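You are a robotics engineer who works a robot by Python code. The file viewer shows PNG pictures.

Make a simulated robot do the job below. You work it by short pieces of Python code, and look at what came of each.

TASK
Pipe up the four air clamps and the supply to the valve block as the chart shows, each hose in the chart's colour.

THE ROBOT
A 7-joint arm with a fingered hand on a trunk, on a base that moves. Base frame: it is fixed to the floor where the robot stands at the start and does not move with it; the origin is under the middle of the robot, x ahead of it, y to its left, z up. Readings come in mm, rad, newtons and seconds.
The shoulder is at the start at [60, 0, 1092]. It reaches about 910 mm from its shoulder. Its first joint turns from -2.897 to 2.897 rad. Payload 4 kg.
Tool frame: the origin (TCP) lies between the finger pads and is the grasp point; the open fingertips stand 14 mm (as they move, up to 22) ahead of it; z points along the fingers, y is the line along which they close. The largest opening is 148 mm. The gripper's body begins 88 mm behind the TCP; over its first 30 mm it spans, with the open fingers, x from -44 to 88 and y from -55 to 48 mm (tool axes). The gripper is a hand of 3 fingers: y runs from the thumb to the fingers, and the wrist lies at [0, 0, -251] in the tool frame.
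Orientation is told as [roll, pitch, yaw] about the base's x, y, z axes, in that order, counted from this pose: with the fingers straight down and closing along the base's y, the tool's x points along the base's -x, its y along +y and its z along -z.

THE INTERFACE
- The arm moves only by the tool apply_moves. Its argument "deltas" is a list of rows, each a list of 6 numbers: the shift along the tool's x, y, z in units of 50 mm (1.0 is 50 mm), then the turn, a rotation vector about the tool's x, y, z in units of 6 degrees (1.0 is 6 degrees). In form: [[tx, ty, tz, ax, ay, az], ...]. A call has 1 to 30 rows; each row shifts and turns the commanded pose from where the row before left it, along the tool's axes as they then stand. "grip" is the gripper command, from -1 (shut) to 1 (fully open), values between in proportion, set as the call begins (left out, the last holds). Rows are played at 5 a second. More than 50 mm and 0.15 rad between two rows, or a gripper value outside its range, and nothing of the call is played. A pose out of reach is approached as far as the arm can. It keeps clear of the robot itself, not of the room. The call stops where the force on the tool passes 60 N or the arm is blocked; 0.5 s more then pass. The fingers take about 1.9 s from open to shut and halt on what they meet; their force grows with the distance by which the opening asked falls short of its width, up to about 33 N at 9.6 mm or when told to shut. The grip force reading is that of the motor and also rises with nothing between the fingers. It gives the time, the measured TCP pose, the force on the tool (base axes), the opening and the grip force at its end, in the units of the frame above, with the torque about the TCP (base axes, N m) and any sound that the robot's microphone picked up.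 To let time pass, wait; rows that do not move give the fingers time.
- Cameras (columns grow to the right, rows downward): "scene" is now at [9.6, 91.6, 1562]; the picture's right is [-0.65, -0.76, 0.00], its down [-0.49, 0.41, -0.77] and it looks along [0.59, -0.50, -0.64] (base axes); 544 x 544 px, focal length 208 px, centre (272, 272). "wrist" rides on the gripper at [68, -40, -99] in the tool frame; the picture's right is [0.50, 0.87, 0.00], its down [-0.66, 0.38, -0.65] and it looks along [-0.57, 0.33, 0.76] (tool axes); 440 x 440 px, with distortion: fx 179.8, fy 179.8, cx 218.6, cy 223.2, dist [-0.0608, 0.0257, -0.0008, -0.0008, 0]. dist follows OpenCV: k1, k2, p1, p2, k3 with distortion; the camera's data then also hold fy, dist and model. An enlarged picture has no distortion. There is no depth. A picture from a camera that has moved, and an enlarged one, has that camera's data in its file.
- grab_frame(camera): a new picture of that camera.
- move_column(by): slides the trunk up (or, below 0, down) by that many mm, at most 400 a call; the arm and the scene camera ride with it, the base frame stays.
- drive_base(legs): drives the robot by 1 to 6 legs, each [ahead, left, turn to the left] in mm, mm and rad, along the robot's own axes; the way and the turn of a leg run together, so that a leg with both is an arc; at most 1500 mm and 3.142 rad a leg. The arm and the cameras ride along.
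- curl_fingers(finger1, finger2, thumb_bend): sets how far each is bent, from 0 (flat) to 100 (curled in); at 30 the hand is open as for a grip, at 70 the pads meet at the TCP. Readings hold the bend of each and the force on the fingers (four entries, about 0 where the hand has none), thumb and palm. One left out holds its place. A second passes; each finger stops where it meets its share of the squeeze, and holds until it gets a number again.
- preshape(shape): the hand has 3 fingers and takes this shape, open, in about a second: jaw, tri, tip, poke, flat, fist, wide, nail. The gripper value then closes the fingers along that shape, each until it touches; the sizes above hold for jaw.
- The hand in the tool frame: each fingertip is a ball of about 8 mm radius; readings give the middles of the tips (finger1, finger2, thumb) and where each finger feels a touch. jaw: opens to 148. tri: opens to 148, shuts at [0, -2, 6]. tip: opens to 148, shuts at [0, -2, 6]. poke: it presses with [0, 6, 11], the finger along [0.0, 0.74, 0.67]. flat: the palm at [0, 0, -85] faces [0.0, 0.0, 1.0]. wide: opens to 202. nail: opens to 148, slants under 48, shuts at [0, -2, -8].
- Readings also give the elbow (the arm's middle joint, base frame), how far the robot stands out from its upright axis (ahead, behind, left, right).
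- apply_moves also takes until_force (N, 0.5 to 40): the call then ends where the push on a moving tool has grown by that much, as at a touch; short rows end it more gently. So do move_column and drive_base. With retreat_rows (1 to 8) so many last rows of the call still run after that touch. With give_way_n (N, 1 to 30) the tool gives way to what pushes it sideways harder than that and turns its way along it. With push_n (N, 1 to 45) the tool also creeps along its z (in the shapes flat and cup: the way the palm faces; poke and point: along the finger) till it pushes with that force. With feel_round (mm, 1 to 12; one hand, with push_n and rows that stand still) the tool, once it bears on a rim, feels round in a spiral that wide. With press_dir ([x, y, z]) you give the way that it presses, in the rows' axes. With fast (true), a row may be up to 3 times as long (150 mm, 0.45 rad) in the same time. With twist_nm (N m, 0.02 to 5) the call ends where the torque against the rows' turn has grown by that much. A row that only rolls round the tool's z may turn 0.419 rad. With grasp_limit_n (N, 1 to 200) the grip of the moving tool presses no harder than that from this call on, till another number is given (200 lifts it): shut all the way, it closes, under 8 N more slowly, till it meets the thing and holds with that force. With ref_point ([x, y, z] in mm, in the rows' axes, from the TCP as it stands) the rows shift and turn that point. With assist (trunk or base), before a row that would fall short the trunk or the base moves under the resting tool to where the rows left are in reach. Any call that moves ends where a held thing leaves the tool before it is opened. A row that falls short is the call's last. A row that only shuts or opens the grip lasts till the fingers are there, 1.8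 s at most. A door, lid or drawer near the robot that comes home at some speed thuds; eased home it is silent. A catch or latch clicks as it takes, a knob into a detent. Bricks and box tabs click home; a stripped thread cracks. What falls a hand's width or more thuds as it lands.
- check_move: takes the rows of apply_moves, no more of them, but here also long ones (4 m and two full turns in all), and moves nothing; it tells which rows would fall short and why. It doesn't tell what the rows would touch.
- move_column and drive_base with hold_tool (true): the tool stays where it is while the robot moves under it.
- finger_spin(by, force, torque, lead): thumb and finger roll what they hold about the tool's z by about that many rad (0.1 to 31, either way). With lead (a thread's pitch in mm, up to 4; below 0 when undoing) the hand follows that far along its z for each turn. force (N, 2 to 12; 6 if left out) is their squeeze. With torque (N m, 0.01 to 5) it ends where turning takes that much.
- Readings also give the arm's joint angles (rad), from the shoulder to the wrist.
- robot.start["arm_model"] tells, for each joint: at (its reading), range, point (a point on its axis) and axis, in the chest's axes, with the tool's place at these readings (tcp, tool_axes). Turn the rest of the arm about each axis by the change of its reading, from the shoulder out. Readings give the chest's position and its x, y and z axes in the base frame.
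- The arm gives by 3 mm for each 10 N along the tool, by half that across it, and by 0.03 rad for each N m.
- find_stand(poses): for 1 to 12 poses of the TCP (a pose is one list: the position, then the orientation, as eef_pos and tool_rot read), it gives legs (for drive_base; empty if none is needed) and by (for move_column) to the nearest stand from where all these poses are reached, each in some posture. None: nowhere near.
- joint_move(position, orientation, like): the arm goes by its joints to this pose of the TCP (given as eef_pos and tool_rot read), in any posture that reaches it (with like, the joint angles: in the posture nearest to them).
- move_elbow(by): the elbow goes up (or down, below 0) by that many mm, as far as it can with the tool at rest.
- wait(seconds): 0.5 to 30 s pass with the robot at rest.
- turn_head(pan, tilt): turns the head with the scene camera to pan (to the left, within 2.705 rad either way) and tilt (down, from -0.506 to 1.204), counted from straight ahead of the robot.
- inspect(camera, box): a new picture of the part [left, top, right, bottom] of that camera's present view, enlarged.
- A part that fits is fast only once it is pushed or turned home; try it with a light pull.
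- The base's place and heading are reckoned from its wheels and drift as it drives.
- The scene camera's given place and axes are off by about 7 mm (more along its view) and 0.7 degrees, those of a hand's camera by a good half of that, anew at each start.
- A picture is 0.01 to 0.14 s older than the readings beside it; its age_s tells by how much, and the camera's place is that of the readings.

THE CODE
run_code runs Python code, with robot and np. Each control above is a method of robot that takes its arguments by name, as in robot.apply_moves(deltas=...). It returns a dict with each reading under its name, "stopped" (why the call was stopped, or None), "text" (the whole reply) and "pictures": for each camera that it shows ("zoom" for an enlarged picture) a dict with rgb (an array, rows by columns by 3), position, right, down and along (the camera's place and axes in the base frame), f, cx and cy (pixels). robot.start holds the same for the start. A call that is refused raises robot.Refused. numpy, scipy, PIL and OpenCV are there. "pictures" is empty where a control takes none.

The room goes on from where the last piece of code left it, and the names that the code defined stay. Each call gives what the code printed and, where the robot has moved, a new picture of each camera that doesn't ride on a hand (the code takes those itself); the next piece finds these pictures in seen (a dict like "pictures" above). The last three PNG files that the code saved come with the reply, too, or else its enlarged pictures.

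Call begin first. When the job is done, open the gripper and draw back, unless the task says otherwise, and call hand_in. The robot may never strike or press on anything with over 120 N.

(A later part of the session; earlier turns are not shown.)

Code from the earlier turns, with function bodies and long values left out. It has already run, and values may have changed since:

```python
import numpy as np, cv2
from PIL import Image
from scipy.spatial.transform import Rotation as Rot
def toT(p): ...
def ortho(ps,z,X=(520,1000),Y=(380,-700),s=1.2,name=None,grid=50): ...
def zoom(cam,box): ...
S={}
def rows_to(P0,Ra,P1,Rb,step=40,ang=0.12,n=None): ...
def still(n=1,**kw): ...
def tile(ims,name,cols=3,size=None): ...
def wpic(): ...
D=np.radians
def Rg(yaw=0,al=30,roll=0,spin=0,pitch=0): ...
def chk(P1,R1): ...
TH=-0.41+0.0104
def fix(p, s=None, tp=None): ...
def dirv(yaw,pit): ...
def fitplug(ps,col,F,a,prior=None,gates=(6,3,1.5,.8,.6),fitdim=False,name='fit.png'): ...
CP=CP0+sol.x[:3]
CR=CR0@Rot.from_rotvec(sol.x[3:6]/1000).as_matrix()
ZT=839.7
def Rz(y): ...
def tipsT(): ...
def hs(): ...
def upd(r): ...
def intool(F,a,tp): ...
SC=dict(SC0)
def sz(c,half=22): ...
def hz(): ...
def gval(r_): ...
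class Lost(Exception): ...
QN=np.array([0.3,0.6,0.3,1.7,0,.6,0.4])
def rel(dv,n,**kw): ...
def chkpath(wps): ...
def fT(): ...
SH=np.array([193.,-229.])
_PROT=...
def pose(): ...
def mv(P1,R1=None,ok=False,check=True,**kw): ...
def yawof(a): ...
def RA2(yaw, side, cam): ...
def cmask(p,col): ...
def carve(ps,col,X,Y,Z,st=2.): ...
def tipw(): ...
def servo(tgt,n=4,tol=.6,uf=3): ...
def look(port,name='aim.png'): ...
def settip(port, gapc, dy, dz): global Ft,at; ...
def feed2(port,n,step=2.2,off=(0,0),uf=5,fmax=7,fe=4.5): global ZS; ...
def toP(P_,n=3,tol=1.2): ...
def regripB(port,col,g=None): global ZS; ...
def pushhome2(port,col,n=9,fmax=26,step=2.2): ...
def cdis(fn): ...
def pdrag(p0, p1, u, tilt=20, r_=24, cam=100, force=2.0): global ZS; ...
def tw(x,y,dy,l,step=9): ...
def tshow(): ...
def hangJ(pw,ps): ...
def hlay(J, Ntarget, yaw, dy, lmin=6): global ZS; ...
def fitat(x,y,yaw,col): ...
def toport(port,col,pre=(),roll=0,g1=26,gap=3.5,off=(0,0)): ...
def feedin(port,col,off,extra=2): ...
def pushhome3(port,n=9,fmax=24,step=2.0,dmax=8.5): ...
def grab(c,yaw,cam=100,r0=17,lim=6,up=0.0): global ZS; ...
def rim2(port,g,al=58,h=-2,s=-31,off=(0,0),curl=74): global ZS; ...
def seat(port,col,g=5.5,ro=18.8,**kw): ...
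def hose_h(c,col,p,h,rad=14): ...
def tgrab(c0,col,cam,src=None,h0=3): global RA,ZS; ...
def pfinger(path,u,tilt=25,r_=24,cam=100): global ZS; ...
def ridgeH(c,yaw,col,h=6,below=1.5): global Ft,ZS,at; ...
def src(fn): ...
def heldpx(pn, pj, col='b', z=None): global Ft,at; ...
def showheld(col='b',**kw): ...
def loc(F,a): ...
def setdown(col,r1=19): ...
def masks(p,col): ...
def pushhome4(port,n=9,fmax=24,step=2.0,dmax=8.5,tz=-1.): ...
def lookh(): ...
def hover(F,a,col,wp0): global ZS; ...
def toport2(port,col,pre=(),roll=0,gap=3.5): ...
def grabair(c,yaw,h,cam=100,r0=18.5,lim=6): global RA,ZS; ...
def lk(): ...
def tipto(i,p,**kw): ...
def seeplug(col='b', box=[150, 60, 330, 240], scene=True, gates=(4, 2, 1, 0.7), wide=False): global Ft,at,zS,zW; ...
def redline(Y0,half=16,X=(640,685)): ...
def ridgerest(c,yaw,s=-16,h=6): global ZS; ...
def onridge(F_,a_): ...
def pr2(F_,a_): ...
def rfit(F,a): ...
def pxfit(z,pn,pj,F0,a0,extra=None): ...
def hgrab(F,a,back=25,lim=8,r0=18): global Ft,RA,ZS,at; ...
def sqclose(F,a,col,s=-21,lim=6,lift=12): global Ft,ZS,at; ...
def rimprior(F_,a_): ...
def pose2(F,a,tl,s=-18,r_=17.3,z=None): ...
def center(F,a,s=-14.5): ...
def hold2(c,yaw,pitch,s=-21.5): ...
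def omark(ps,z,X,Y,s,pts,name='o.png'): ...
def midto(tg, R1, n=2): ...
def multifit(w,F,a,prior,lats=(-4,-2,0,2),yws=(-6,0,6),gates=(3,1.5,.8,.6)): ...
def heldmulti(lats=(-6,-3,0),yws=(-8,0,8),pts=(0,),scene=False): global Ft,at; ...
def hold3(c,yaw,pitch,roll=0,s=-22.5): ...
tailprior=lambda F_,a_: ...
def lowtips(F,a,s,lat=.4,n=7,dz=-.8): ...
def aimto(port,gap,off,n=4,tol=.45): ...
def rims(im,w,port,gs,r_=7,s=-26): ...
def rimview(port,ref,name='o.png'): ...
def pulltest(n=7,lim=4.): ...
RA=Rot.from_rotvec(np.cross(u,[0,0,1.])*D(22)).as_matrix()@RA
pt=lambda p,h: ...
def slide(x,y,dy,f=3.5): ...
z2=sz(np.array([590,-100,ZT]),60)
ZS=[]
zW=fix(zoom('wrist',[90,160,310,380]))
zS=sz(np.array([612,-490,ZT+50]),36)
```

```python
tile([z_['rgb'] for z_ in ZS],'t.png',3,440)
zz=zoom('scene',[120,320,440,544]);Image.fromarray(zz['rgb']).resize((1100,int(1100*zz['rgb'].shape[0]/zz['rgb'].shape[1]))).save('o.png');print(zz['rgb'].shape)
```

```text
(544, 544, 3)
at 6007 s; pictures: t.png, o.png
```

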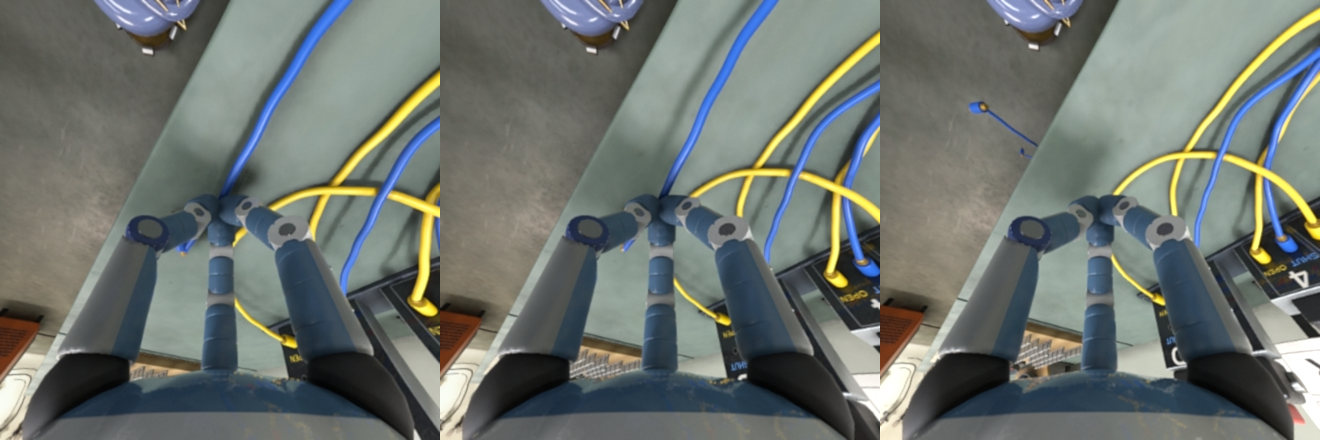

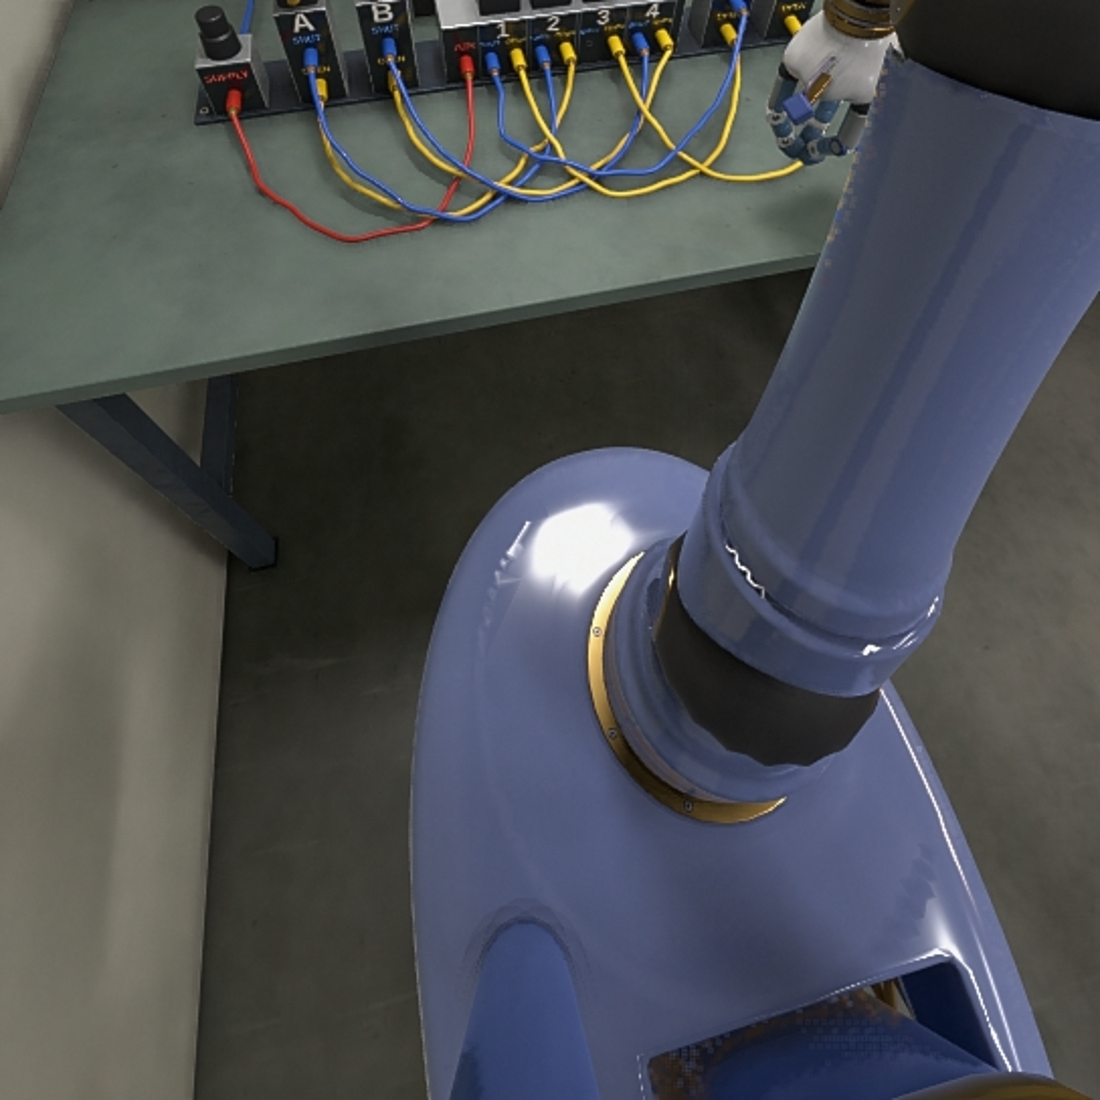

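```python
still(1,grip=gval(60),grasp_limit_n=200)
P1=np.array([520,-560,990.]);R1=Rg(60,0,0,-30);print(chk(P1,R1));mv(P1,R1);still(2)
w=wpic();Image.fromarray(w['rgb']).resize((880,880)).save('o.png');print(S['joint angles'],S['stands out'])
```

```text
every row is in reach
[0.745, 0.216, -0.169, 1.696, 0.038, 1.234, -0.92] [380.0, 315.0, 323.0, 404.0]
at 6010 s; pictures: scene, o.png
```

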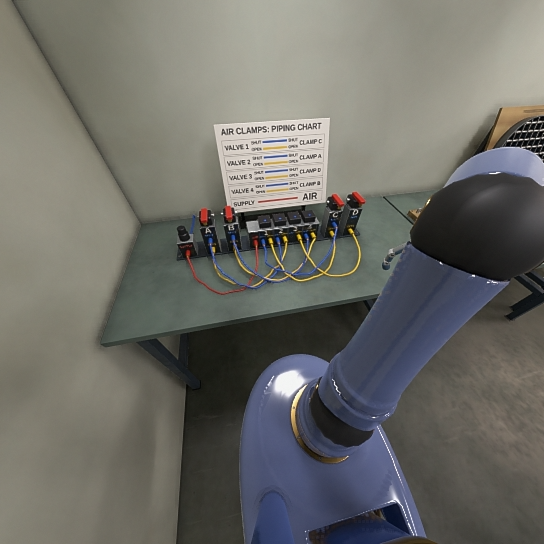

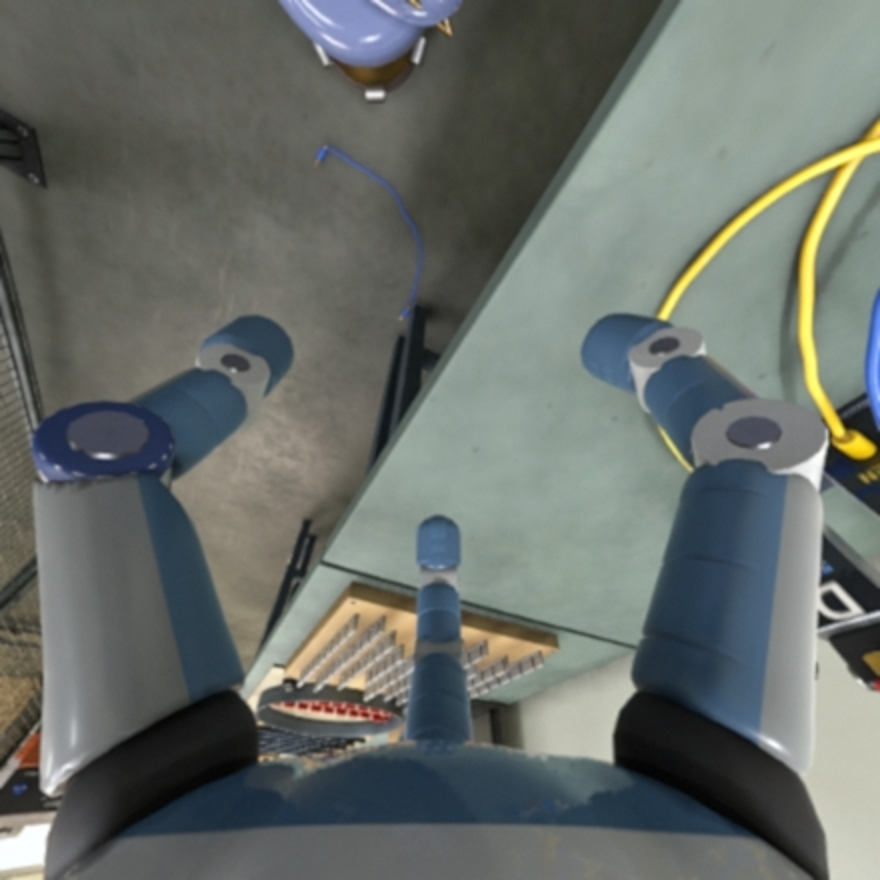

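```python
wz=fix(zoom('wrist',[110,10,280,180]));wf=fix(w)
ortho([wf,wz],5,(-100,900),(0,-1300),0.9,'o.png',grid=100)
Image.fromarray(wz['rgb']).resize((700,700)).save('t.png')
print(SC,CP,CR,SH,QN)
```

```text
{'P': array([ 214.393,  -96.305, 1435.18 ]), 'R': array([[-0.199, -0.74 ,  0.643],
       [-0.98 ,  0.151, -0.129],
       [-0.002, -0.656, -0.755]])} [ 68.325 -38.356 -94.765] [[ 0.492 -0.66  -0.568]
 [ 0.871  0.374  0.319]
 [ 0.002 -0.652  0.759]] [ 193. -229.] [0.3 0.6 0.3 1.7 0.  0.6 0.4]
at 6010 s; pictures: o.png, t.png
```

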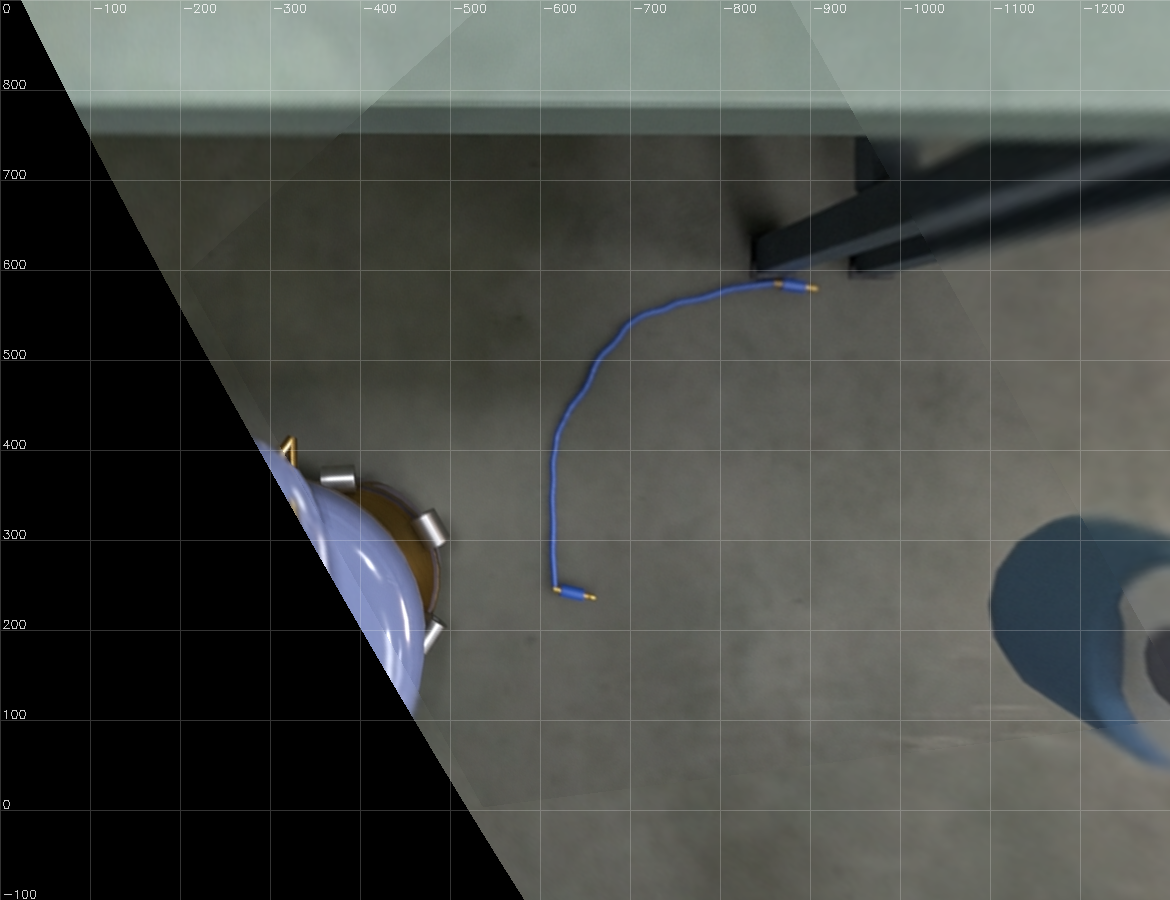

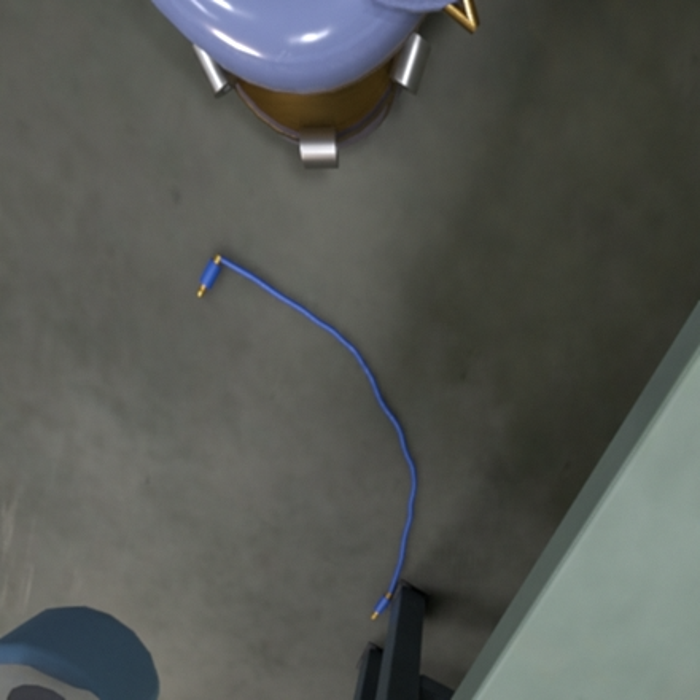

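```python
print(TH,toT(S['chest position']),[k for k in _PROT])
CH0=np.array(S['chest position']);TR0=S['trunk travel left (down, up)'];print(CH0,TR0)
RF=RA2(-103,+1,10);print(RF.round(2))
still(1,grip=gval(22),grasp_limit_n=200)
wps=[([420,-640,990],Rg(10,0,0,-30)),([255,-650,930],RF)];print(chkpath(wps))
for P1,R1 in wps: mv(P1,R1)
print(S['joint angles'],toT(S['elbow']),S['stands out'])
P,R=pose();print(robot.check_move(deltas=rows_to(P,R,np.array([240,-640,15.]),RF,150,.4))['text'][:500])
```

```text
-0.39959999999999996 [ 189.785 -229.875  992.8  ] ['Rot', 'TH', 'R0', 'PT', 'AX', 'Q0', 'TCP0', 'TA0', 'D', 'QR', 'CR0', 'CP0', 'CP', 'CR', 'DIM', 'U1', 'U2', 'U3', 'ZA', 'EZ', 'PORT', 'SC', 'RING', 'SC0', 'K', 'QN', 'ZT', 'SH', 'Mof', 'RAof', 'RT', 'R_of', 'Rg', 'Rx', 'Rz', 'chest', 'chk', 'crop', 'edges', 'fT', 'fingers', 'fix', 'fk', 'gval', 'hs', 'hz', 'ik', 'jm', 'masks', 'proj', 'ray', 'sfix', 'still', 'sz', 'tile', 'toB', 'toT', 'upd', 'wpic', 'wz', 'zoom', 'rel']
[  85.4 -285.6  992.8] [-428.0, 162.0]
[[ 0.96  0.29  0.  ]
 [ 0.29 -0.96  0.  ]
 [ 0.    0.   -1.  ]]
RESTORED ['wz']
every row is in reach
[1.105, 0.286, -0.546, 1.838, 0.176, 1.061, -0.449] [ 289.044 -350.783 1307.   ] [261.0, 315.0, 323.0, 472.0]
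would fall short: row 6, 7 (row 6: joint 2 at its end (1 is at the shoulder); short by 108.0 mm and 0.0 rad; the last pose is in reach with the trunk moved by -300.0 mm; with assist the robot looks for a place from which the rows are in reach)
fingertips at the last pose, as now bent (base frame): [[-16.0, -699.0, 7.0], [-53.0, -694.0, 7.0], [-31.0, -664.0, 7.0]]
at 6015 s; pictures: scene
```

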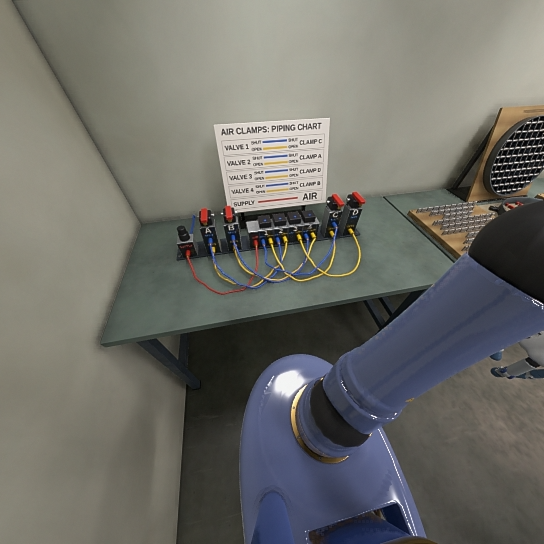

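```python
REF=zoom('scene',[170,190,380,300]);REFZ=S['chest position'][2]
r=upd(robot.move_column(by=-380));print(r['stopped'],S['chest position'],S['trunk travel left (down, up)'],pose()[0])
P1=np.array([250,-655,300.]);print(chk(P1,RF));mv(P1,RF,step=25);still(2)
print(S['joint angles'],toT(S['elbow']),S['stands out'],fT())
w=fix(wpic());w2=fix(zoom('wrist',[140,120,300,280]));ortho([w,w2],5,(100,450),(-480,-830),2.4,'o.png')
```

```text
None [83.7, -286.4, 615.7] [-48.0, 542.0] [ 253.63  -648.626  551.4  ]
every row is in reach
[1.34, 0.798, -0.283, 1.958, 0.468, 0.447, -0.689] [ 298.854 -491.992  822.4  ] [261.0, 315.0, 323.0, 479.0] [-0.4  0.6 -0.2]
at 6023 s; pictures: scene, o.png
```

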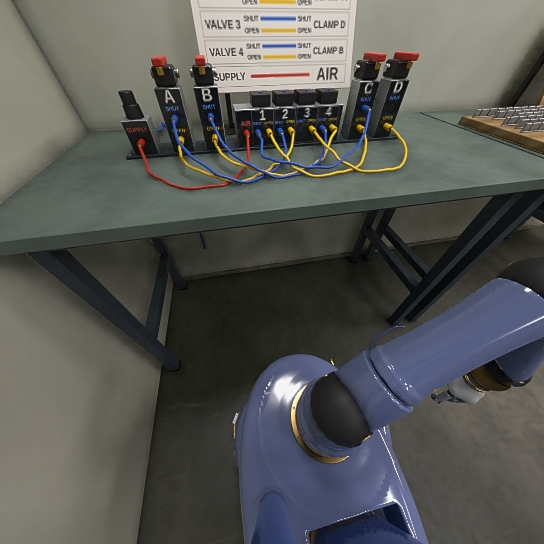

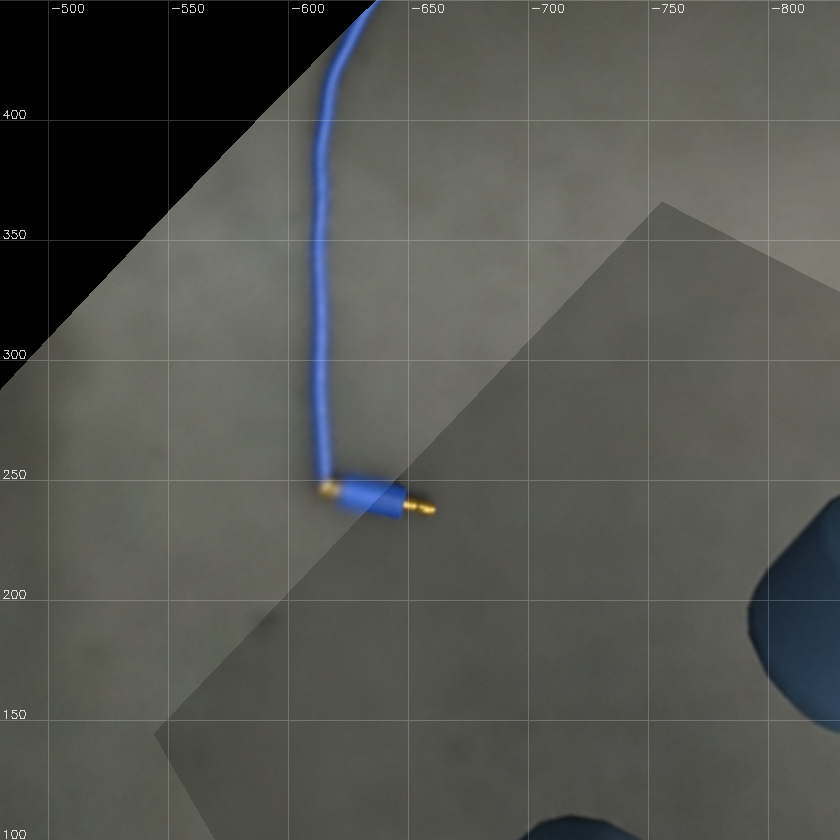

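```python
F=np.array([240.5,-648,7.]);a=dirv(D(-101),0);RF=RA2(-101,+1,10)
r=robot.preshape(shape='nail');upd(r);print(r['text'][:300])
still(1,grip=-1+2*30/148,grasp_limit_n=200);still(2);hs();print(S['gripper_width'])
c=F-13*a;P1=np.r_[c[:2],70];print(chkpath([(P1,RF),(np.r_[c[:2],0],RF)]));mv(P1,RF,step=20);still(2);print(S['joint angles'],fT())
w=hz();fprior=lambda F_,a_:np.r_[(F_[2]-7)/2.5,a_[2]/.005]
Fn,an,inf=fitplug([w],'b',F,a,prior=fprior,gates=(5,3,1.5,.8),name=None);print(Fn.round(1),yawof(an),inf['n'],inf['rms'],loc(Fn,an))
tile([inf['ims'][0],wpic()['rgb']],'t.png',2,560)
```

```text
time: 6024.2
eef_pos: [-25.9, -699.2, 297.0]
tool_rot: [0.0, -0.004, 3.034]
force: [0.8, -0.5, -0.3]
moment: [-0.01, 0.05, -0.01]
gripper_width: 141.0
grasp_force: 0.1
shape: nail
bend: [31.0, 31.0, 32.0]
finger forces: [0.0, 0.0, 0.1, 0.1, 0.1, 0.1]
fingertips: [[69.3, 40.4, 5.3], [-69.9, 39.5, 6.2
bend [67.0, 67.0, 56.0] ff [0.1, 0.0, 0.0, 0.0, 0.0, 0.1] gf 0.0 tips [[20.0, 10.9, -8.1], [-20.0, 11.8, -7.5], [0.9, -23.4, -7.8]] touch None
28.9
every row is in reach
[1.536, 1.391, -0.056, 1.649, 0.496, 0.113, -0.794] [0.5 0.3 0.1]
[ 239.3 -650.8   -0.1] -102.49053184062966 [208] 0.146 [[-15.1, 24.9, 78.9], [6.4, -8.8, 78.2], [-34.5, -9.2, 78.6]]
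at 6031 s; pictures: scene, t.png
```

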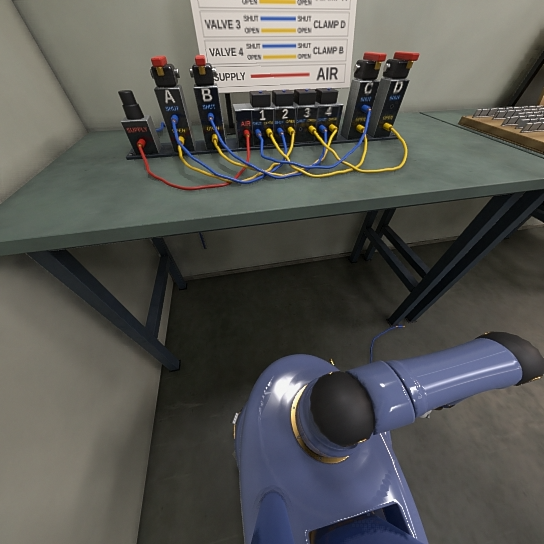

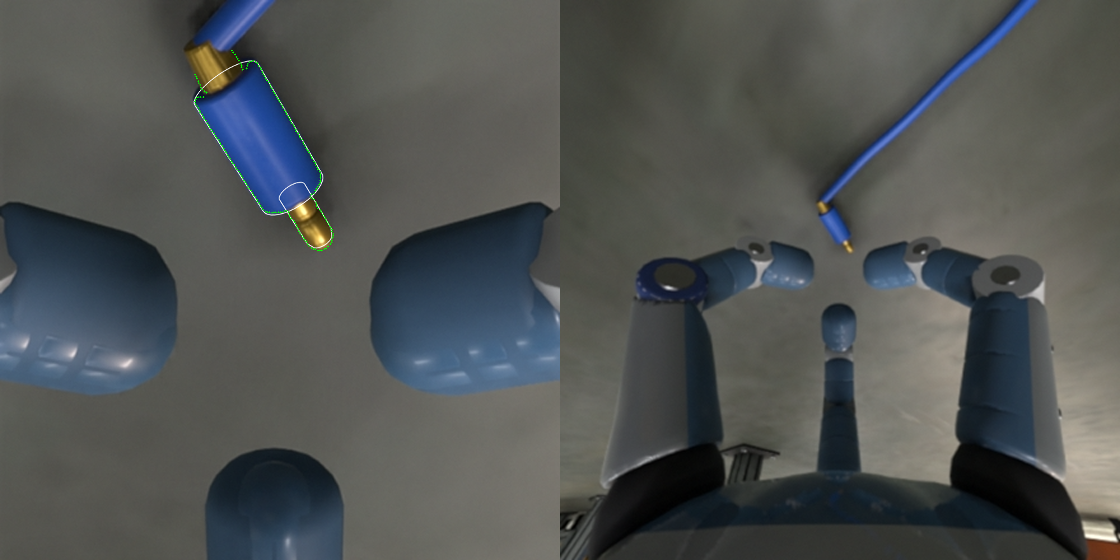

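```python
w_hi=w
still(1,grip=-1+2*34/148);mv([180,-665,28],RF,step=10);still(1);w_lo=fix(zoom('wrist',[190,60,330,200]))
r=rel([0,0,-36],24,until_force=2);still(1);print(r['stopped'],pose()[0],tipsT().round(1),S['touch'],fT(),S['joint angles']);ZF=pose()[0][2]
rel([0,0,32],4);mv([236,-637,36],RF,step=10);still(2);w=hz()
Fn,an,inf=fitplug([w,w_hi],'b',Fn,an,prior=lambda F_,a_:np.r_[a_[2]/.005],gates=(5,3,1.5,.8),name=None);print(Fn.round(1),yawof(an),inf['n'],inf['rms'],loc(Fn,an))
tile(inf['ims'],'t.png',2,500)
```

```text
stopped in row 22: the force on the tool changed by as much as was asked; the commanded pose now lies on the row's line, as far along as the tool got [ 179.28  -664.069   -1.6  ] [[ 203.5 -668.7    6.2]
 [ 162.5 -682.4    7.1]
 [ 171.5 -640.7    7. ]] [None, [-16.3, 9.8, -0.5], None] [ 0.3 -0.4  1.4] [1.656, 1.635, -0.099, 1.292, 0.435, 0.236, -0.831]
[ 238.4 -650.7    0.9] -102.68552389454341 [243, 104] 0.202 [[-12.7, 19.5, 44.9], [11.4, -17.2, 44.1], [-32.6, -18.0, 45.7]]
at 6043 s; pictures: scene, t.png
```

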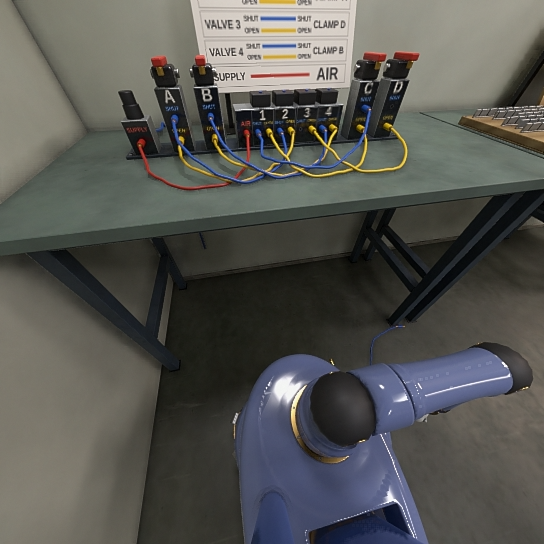

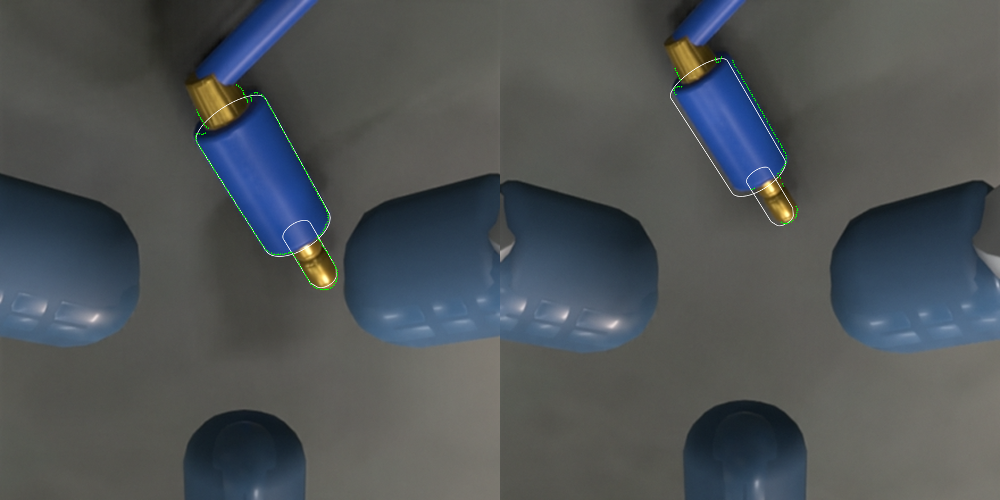

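```python
fprior=lambda F_,a_:np.r_[(F_[2]-5.6)/.1,a_[2]/.005]
def ffit(F,a):
    w=hz();d=F-toT(w['position']);F=F+d*(5.6-F[2])/d[2]
    Fn,an,inf=fitplug([w],'b',F,a,prior=fprior,gates=(3,1.5,.8),name=None);print(Fn.round(1),round(yawof(an),1),inf['n'],inf['rms'],loc(Fn,an));return Fn,an,inf['ims'][0]
F,a,im=ffit(Fn,an);RF=RA2(yawof(a),+1,10);n_=np.array([-a[1],a[0],0]);PA=F-13*a-n_*4.3;PA[2]=-1.6
mv(PA+[0,0,20],RF,step=4,until_force=3);toP(PA+[0,0,18],tol=.7);F,a,im=ffit(F,a);n_=np.array([-a[1],a[0],0]);PA=F-13*a-n_*4.3;PA[2]=-1.6
e=PA-pose()[0];rel([e[0]*.8,e[1]*.8,-6],3,until_force=2);still(1);e=PA-pose()[0];r=rel([e[0]*.7,e[1]*.7,-16],12,until_force=2.2);still(1)
print(r['stopped'] is not None,(pose()[0]-PA).round(1),loc(F,a),S['touch'],fT())
tile([im,hz()['rgb']],'t.png',2,500)
```

```text
[ 240.2 -648.     5.6] -102.6 [236] 0.188 [[-9.7, 18.4, 40.3], [14.4, -18.3, 39.5], [-29.7, -19.1, 41.0]]
[ 241.  -648.7    5.6] -102.6 [234] 0.198 [[-14.2, 21.0, 17.9], [8.6, -16.5, 17.0], [-35.5, -15.8, 18.8]]
True [-0.2 -0.6  1.6] [[-12.5, 20.3, 2.3], [9.9, -17.2, 2.5], [-33.8, -16.5, 3.2]] [None, [-15.5, 12.2, 0.6], None] [-0.6 -0.4  0.1]
at 6051 s; pictures: scene, t.png
```

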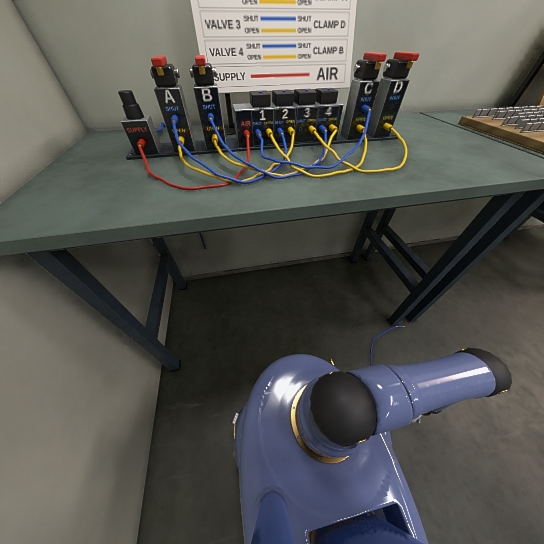

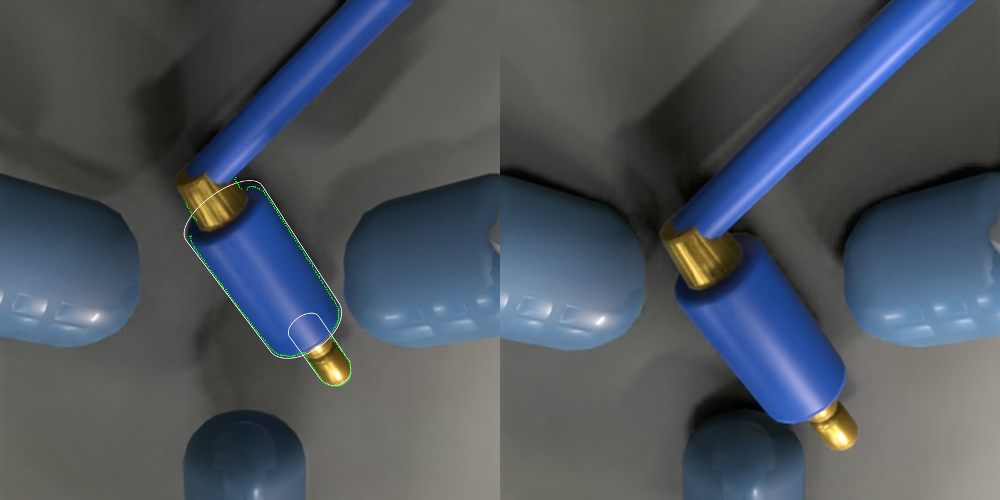

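```python
r=still(3,push_n=3);print(fT(),pose()[0].round(1))
r=still(3,grip=-1,grasp_limit_n=5,push_n=3);hs();print(fT(),pose()[0].round(1),loc(F,a));ZS=[hz()]
Ft,at=intool(F,a,pose())
rel([0,0,16],2);still(2);hs();ZS.append(hz())
upd(robot.wait(seconds=3));hs();ZS.append(hz())
tile([z_['rgb'] for z_ in ZS],'t.png',3,440)
```

```text
[1.1 0.2 4.2] [ 239.4 -635.8   -0.1]
bend [70.0, 71.0, 57.0] ff [2.3, 2.7, 0.0, 0.1, 0.3, 0.1] gf 4.7 tips [[15.6, 9.2, -8.0], [-13.9, 8.4, -7.5], [-0.1, -19.1, -8.0]] touch [[12.2, 6.9, -4.0], [-9.5, 7.7, -4.0], None]
[-0.1 -1.1  2.7] [ 238.  -636.3   -0.5] [[-11.2, 12.5, 2.0], [2.8, -13.4, 1.4], [-27.9, -15.2, 2.0]]
bend [71.0, 72.0, 58.0] ff [4.4, 3.4, 0.0, 0.0, 1.6, 0.1] gf 4.9 tips [[15.2, 8.6, -9.3], [-13.3, 8.0, -8.4], [-0.6, -16.1, -9.1]] touch [[10.5, 4.3, -8.4], [-6.8, 6.1, -8.7], [5.1, -13.2, -8.3]]
bend [71.0, 72.0, 58.0] ff [5.0, 3.8, 0.0, 0.0, 1.5, 0.0] gf 5.1 tips [[15.9, 9.9, -8.9], [-13.3, 8.0, -8.4], [-0.6, -16.1, -9.1]] touch [[10.0, 6.5, -8.3], [-6.6, 7.3, -9.4], [5.5, -12.5, -8.5]]
at 6058 s; pictures: scene, t.png
```

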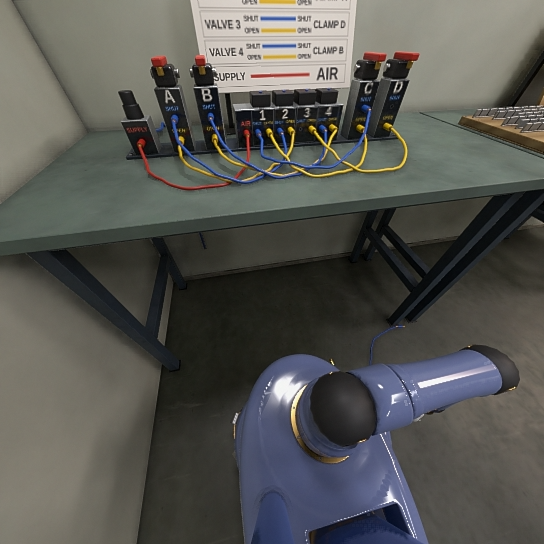

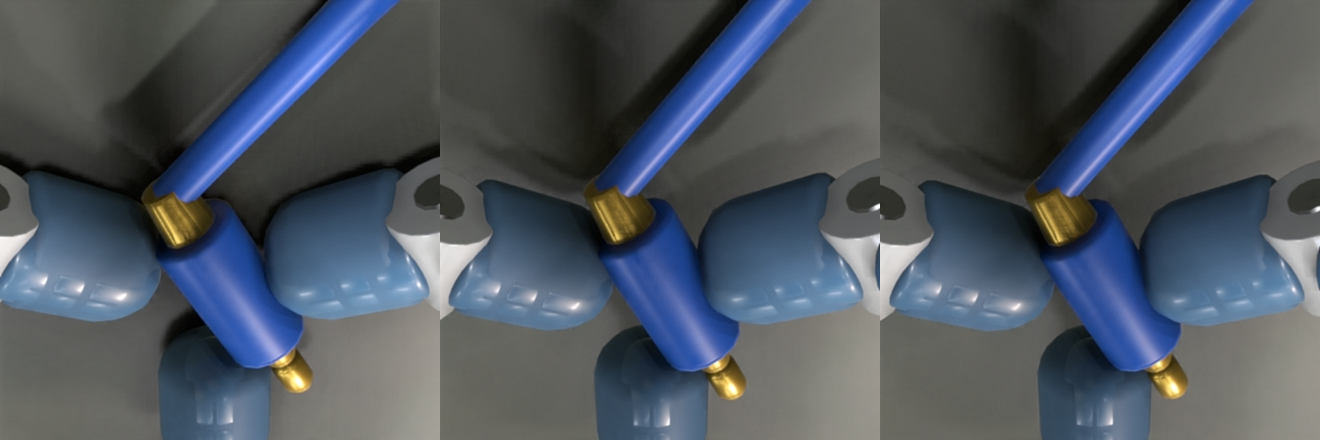

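```python
ZS=[]
for P1 in ([260,-655,90],[300,-680,190],[330,-700,300]):
    mv(P1,RF,step=10);still(1);print(pose()[0].round(0),S['finger forces'],[t and t[2] for t in S['touch']],S['joint angles']);ZS.append(hz())
    if sum(x>.7 for x in S['finger forces'])<2: break
tile([z_['rgb'] for z_ in ZS]+[wpic()['rgb']],'t.png',4,330)
```

```text
[ 258. -654.   90.] [4.9, 3.9, 0.1, 0.0, 1.6, 0.0] [-8.0, -9.0, -8.4] [1.477, 1.353, -0.086, 1.632, 0.476, 0.18, -0.696]
[ 302. -678.  190.] [5.2, 4.1, 0.0, 0.1, 1.6, 0.0] [-7.9, -9.3, -7.4] [1.309, 1.108, -0.182, 1.731, 0.475, 0.342, -0.578]
[ 329. -700.  300.] [5.1, 4.0, 0.0, 0.1, 1.5, 0.0] [-7.8, -9.3, -7.9] [1.189, 0.88, -0.29, 1.737, 0.415, 0.586, -0.464]
at 6067 s; pictures: scene, t.png
```

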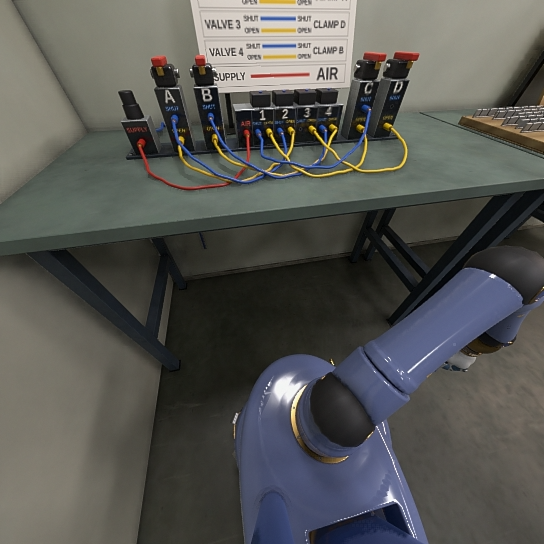

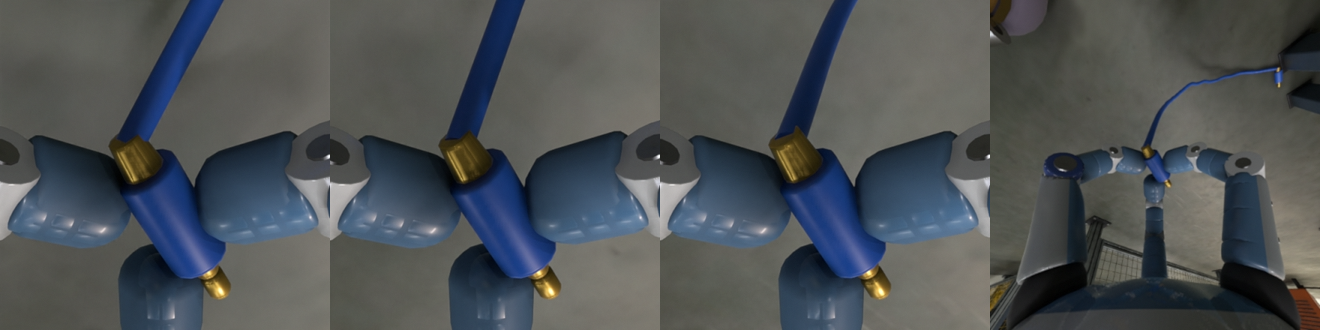

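```python
ZS=[]
for k in range(3):
    by=(REFZ-S['chest position'][2])/(3-k);r=upd(robot.move_column(by=float(by)));still(2);print(r['stopped'],S['chest position'],pose()[0].round(0),S['finger forces'],[t and t[2] for t in S['touch']]);ZS.append(wpic())
    if sum(x>.7 for x in S['finger forces'])<2: break
print(S['trunk travel left (down, up)'],S['robot x, y, heading'])
tile([z_['rgb'] for z_ in ZS],'t.png',3,440)
```

```text
None [86.4, -285.8, 740.3] [ 331. -700.  426.] [5.1, 4.0, 0.0, 0.0, 1.5, 0.1] [-8.0, -9.4, -7.2]
None [84.9, -286.5, 867.9] [ 330. -701.  552.] [5.1, 3.9, 0.0, 0.0, 1.4, 0.0] [-9.0, -8.8, -9.1]
None [84.6, -285.7, 992.0] [ 330. -701.  675.] [4.9, 4.1, 0.0, 0.0, 1.3, 0.0] [-7.9, -9.5, -7.9]
[-427.0, 163.0] [84.8, -288.8, -0.402]
at 6076 s; pictures: scene, t.png
```

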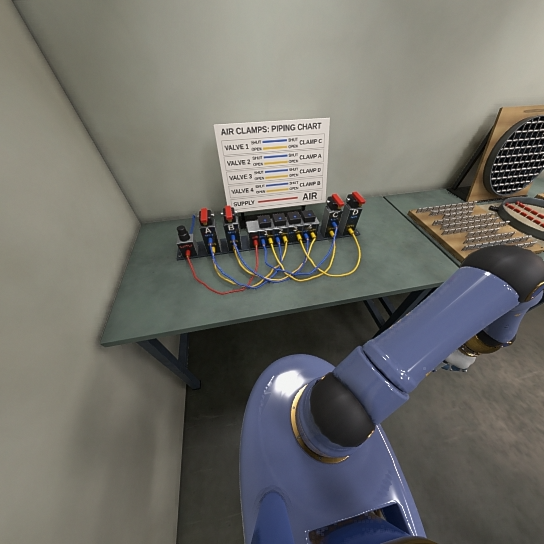

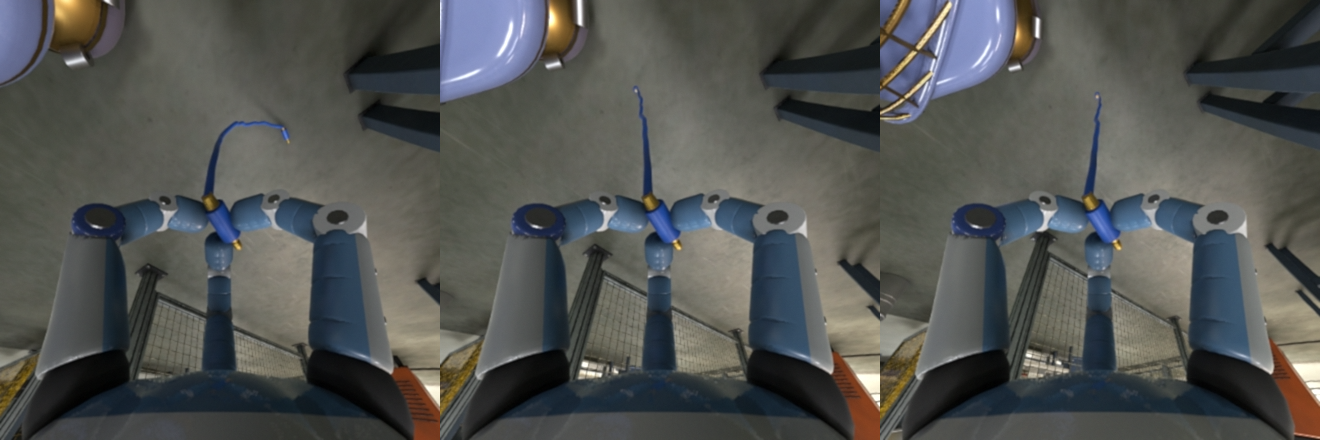

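```python
P,R=pose();aw=R@at;print(yawof(aw),(R@(Ft-36*at)).round(1))
RH=Rz(D(52-yawof(aw)))@R
def tiltout(p,R,t):
    d=np.array(p[:2],float)-SH;d/=np.linalg.norm(d);return Rot.from_rotvec(np.array([d[1],-d[0],0])*D(t)).as_matrix()@R
def jpose(j,t,R0_=None):
    R1=tiltout(j,RH if R0_ is None else R0_,t);return np.array(j,float)-R1@(Ft-36*at),R1
def chklong(wps):
    P,R=pose();rows=[]
    for P1,R1 in wps:
        P1=np.array(P1,float);rows+=rows_to(P,R,P1,R1,200,0.6);P,R=P1,R1
    return len(rows),robot.check_move(deltas=rows[:30])['text'].split('\n')[0][:330]
for t in (60,70,80):
    wps=[jpose((400,-700,900),0,Rz(D(-77))@RH),jpose((440,-700,1100),20),jpose((480,-720,1300),45),jpose((540,-730,1420),t),jpose((790,-765,1420),t),jpose((750,-760,1335),t),jpose((650,-730,1290),t-15),jpose((595,-570,1140),15),jpose((600,-380,860),0)]
    print(t,chklong(wps))
```

```text
-102.60628935146475 [10.8 22.8  6. ]
60 (17, 'would fall short: row 10, 11, 12, 13 (row 10: the arm is stretched; short by 112.0 mm and 0.087 rad; another posture of the arm reaches the last pose; with assist the robot looks for a place from which the rows are in reach)')
70 (17, 'would fall short: row 10, 11, 12 (row 10: the arm is stretched; short by 20.0 mm and 0.017 rad; another posture of the arm reaches the last pose; with assist the robot looks for a place from which the rows are in reach)')
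80 (18, 'would fall short: row 12 (row 12: the arm is stretched; short by 70.0 mm and 0.087 rad; another posture of the arm reaches the last pose; with assist the robot looks for a place from which the rows are in reach)')
at 6081 s; pictures: scene
```

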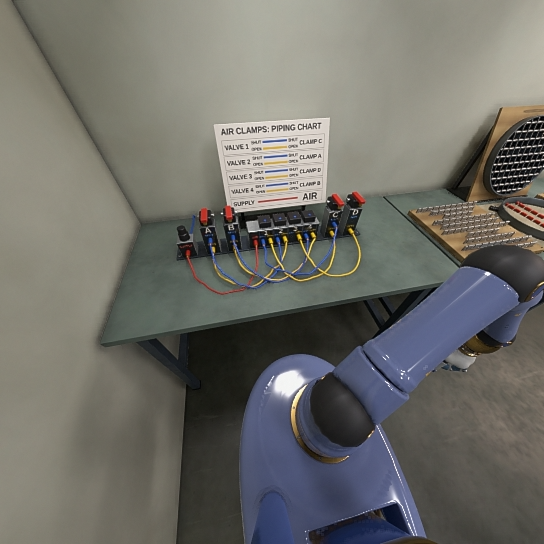

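```python
wps=[jpose((400,-700,900),0,Rz(D(-77))@RH),jpose((440,-700,1100),20),jpose((480,-720,1300),50),jpose((530,-725,1420),72),jpose((775,-755,1410),88),jpose((735,-750,1335),82),jpose((655,-725,1290),68),jpose((605,-660,1230),45),jpose((592,-570,1140),20),jpose((596,-470,1040),0),jpose((600,-380,860),0)]
print(chklong(wps));print(S['finger forces'])
```

```text
(18, 'every row is in reach')
[4.9, 4.1, 0.0, 0.0, 1.3, 0.0]
at 6085 s; pictures: scene
```

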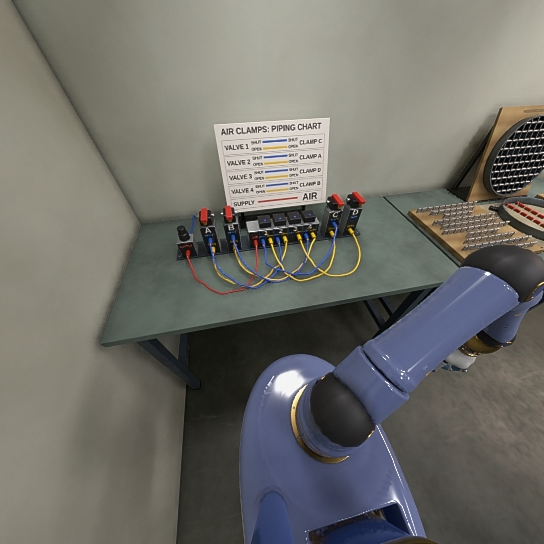

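```python
def gcarry(wps,step=14,ang=.05,minf=2):
    global ZS
    ZS=[]
    try:
        for P1,R1 in wps:
            mv(P1,R1,step=step,ang=ang,check=False);still(1);print(pose()[0].round(0),S['finger forces'],[t and t[2] for t in S['touch']],S['joint angles']);ZS.append(wpic())
            if sum(x>.7 for x in S['finger forces'])<minf or S['finger forces'][0]<3: raise Lost('grip weak')
    finally: tile([z_['rgb'] for z_ in ZS],'t.png',min(4,len(ZS)),330)
gcarry([jpose((380,-700,900),0,Rz(D(-77))@RH),jpose((420,-710,1100),20),jpose((450,-730,1300),50),jpose((480,-740,1420),72)])
```

```text
[ 401. -714.  895.] [4.8, 4.1, 0.1, 0.0, 1.1, 0.0] [-8.6, -8.8, -7.8] [1.197, 0.536, -0.099, 1.518, 0.052, 1.089, -1.391]
[ 440. -698. 1092.] [4.4, 3.6, 0.0, 0.0, 0.7, 0.0] [-8.1, -8.8, -6.8] [1.281, 0.175, 0.103, 1.475, -0.005, 1.147, -2.611]
[ 474. -720. 1293.] [3.2, 2.3, 0.0, 0.0, 1.4, 0.1] [-7.9, -9.2, -2.3] [1.246, 0.03, 0.084, 1.258, 0.054, 0.983, -2.601]
[ 503. -731. 1413.] [3.3, 2.2, 0.0, 0.0, 1.4, 0.1] [-7.5, -9.2, -3.7] [1.21, 0.01, 0.077, 1.15, 0.091, 0.726, -2.578]
at 6109 s; pictures: scene, t.png
```

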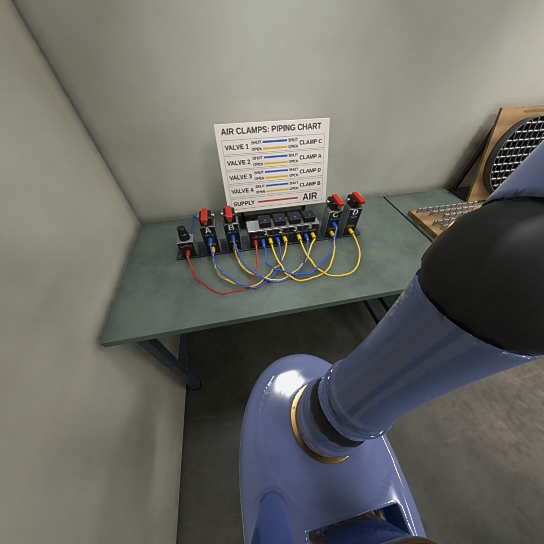

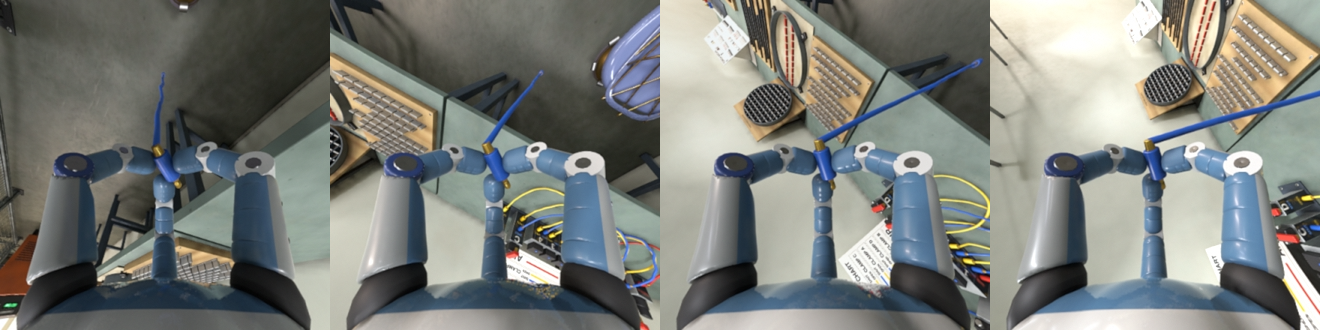

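```python
def gcarry(wps,step=14,ang=.05):
    global ZS
    ZS=[]
    try:
        for P1,R1 in wps:
            mv(P1,R1,step=step,ang=ang,check=False);print(pose()[0].round(0),S['finger forces'],[t and t[2] for t in S['touch']],S['joint angles']);ZS.append(hz())
            if S['finger forces'][0]<.8: raise Lost('grip weak')
    finally: tile([z_['rgb'] for z_ in ZS],'t.png',min(4,len(ZS)),330)
gcarry([jpose((620,-745,1418),80),jpose((770,-755,1408),88)],step=12)
Image.fromarray(wpic()['rgb']).resize((600,600)).save('o.png')
```

```text
[ 644. -732. 1417.] [3.5, 2.0, 0.1, 0.0, 1.5, 0.1] [-8.4, -9.1, -4.0] [1.038, 0.195, 0.147, 1.028, 0.024, 0.524, -2.36]
[ 791. -743. 1411.] [3.2, 1.7, 0.0, 0.0, 1.5, 0.0] [-8.7, -8.3, -4.0] [0.831, 0.588, 0.185, 0.553, -0.166, 0.475, -2.121]
at 6117 s; pictures: scene, t.png, o.png
```

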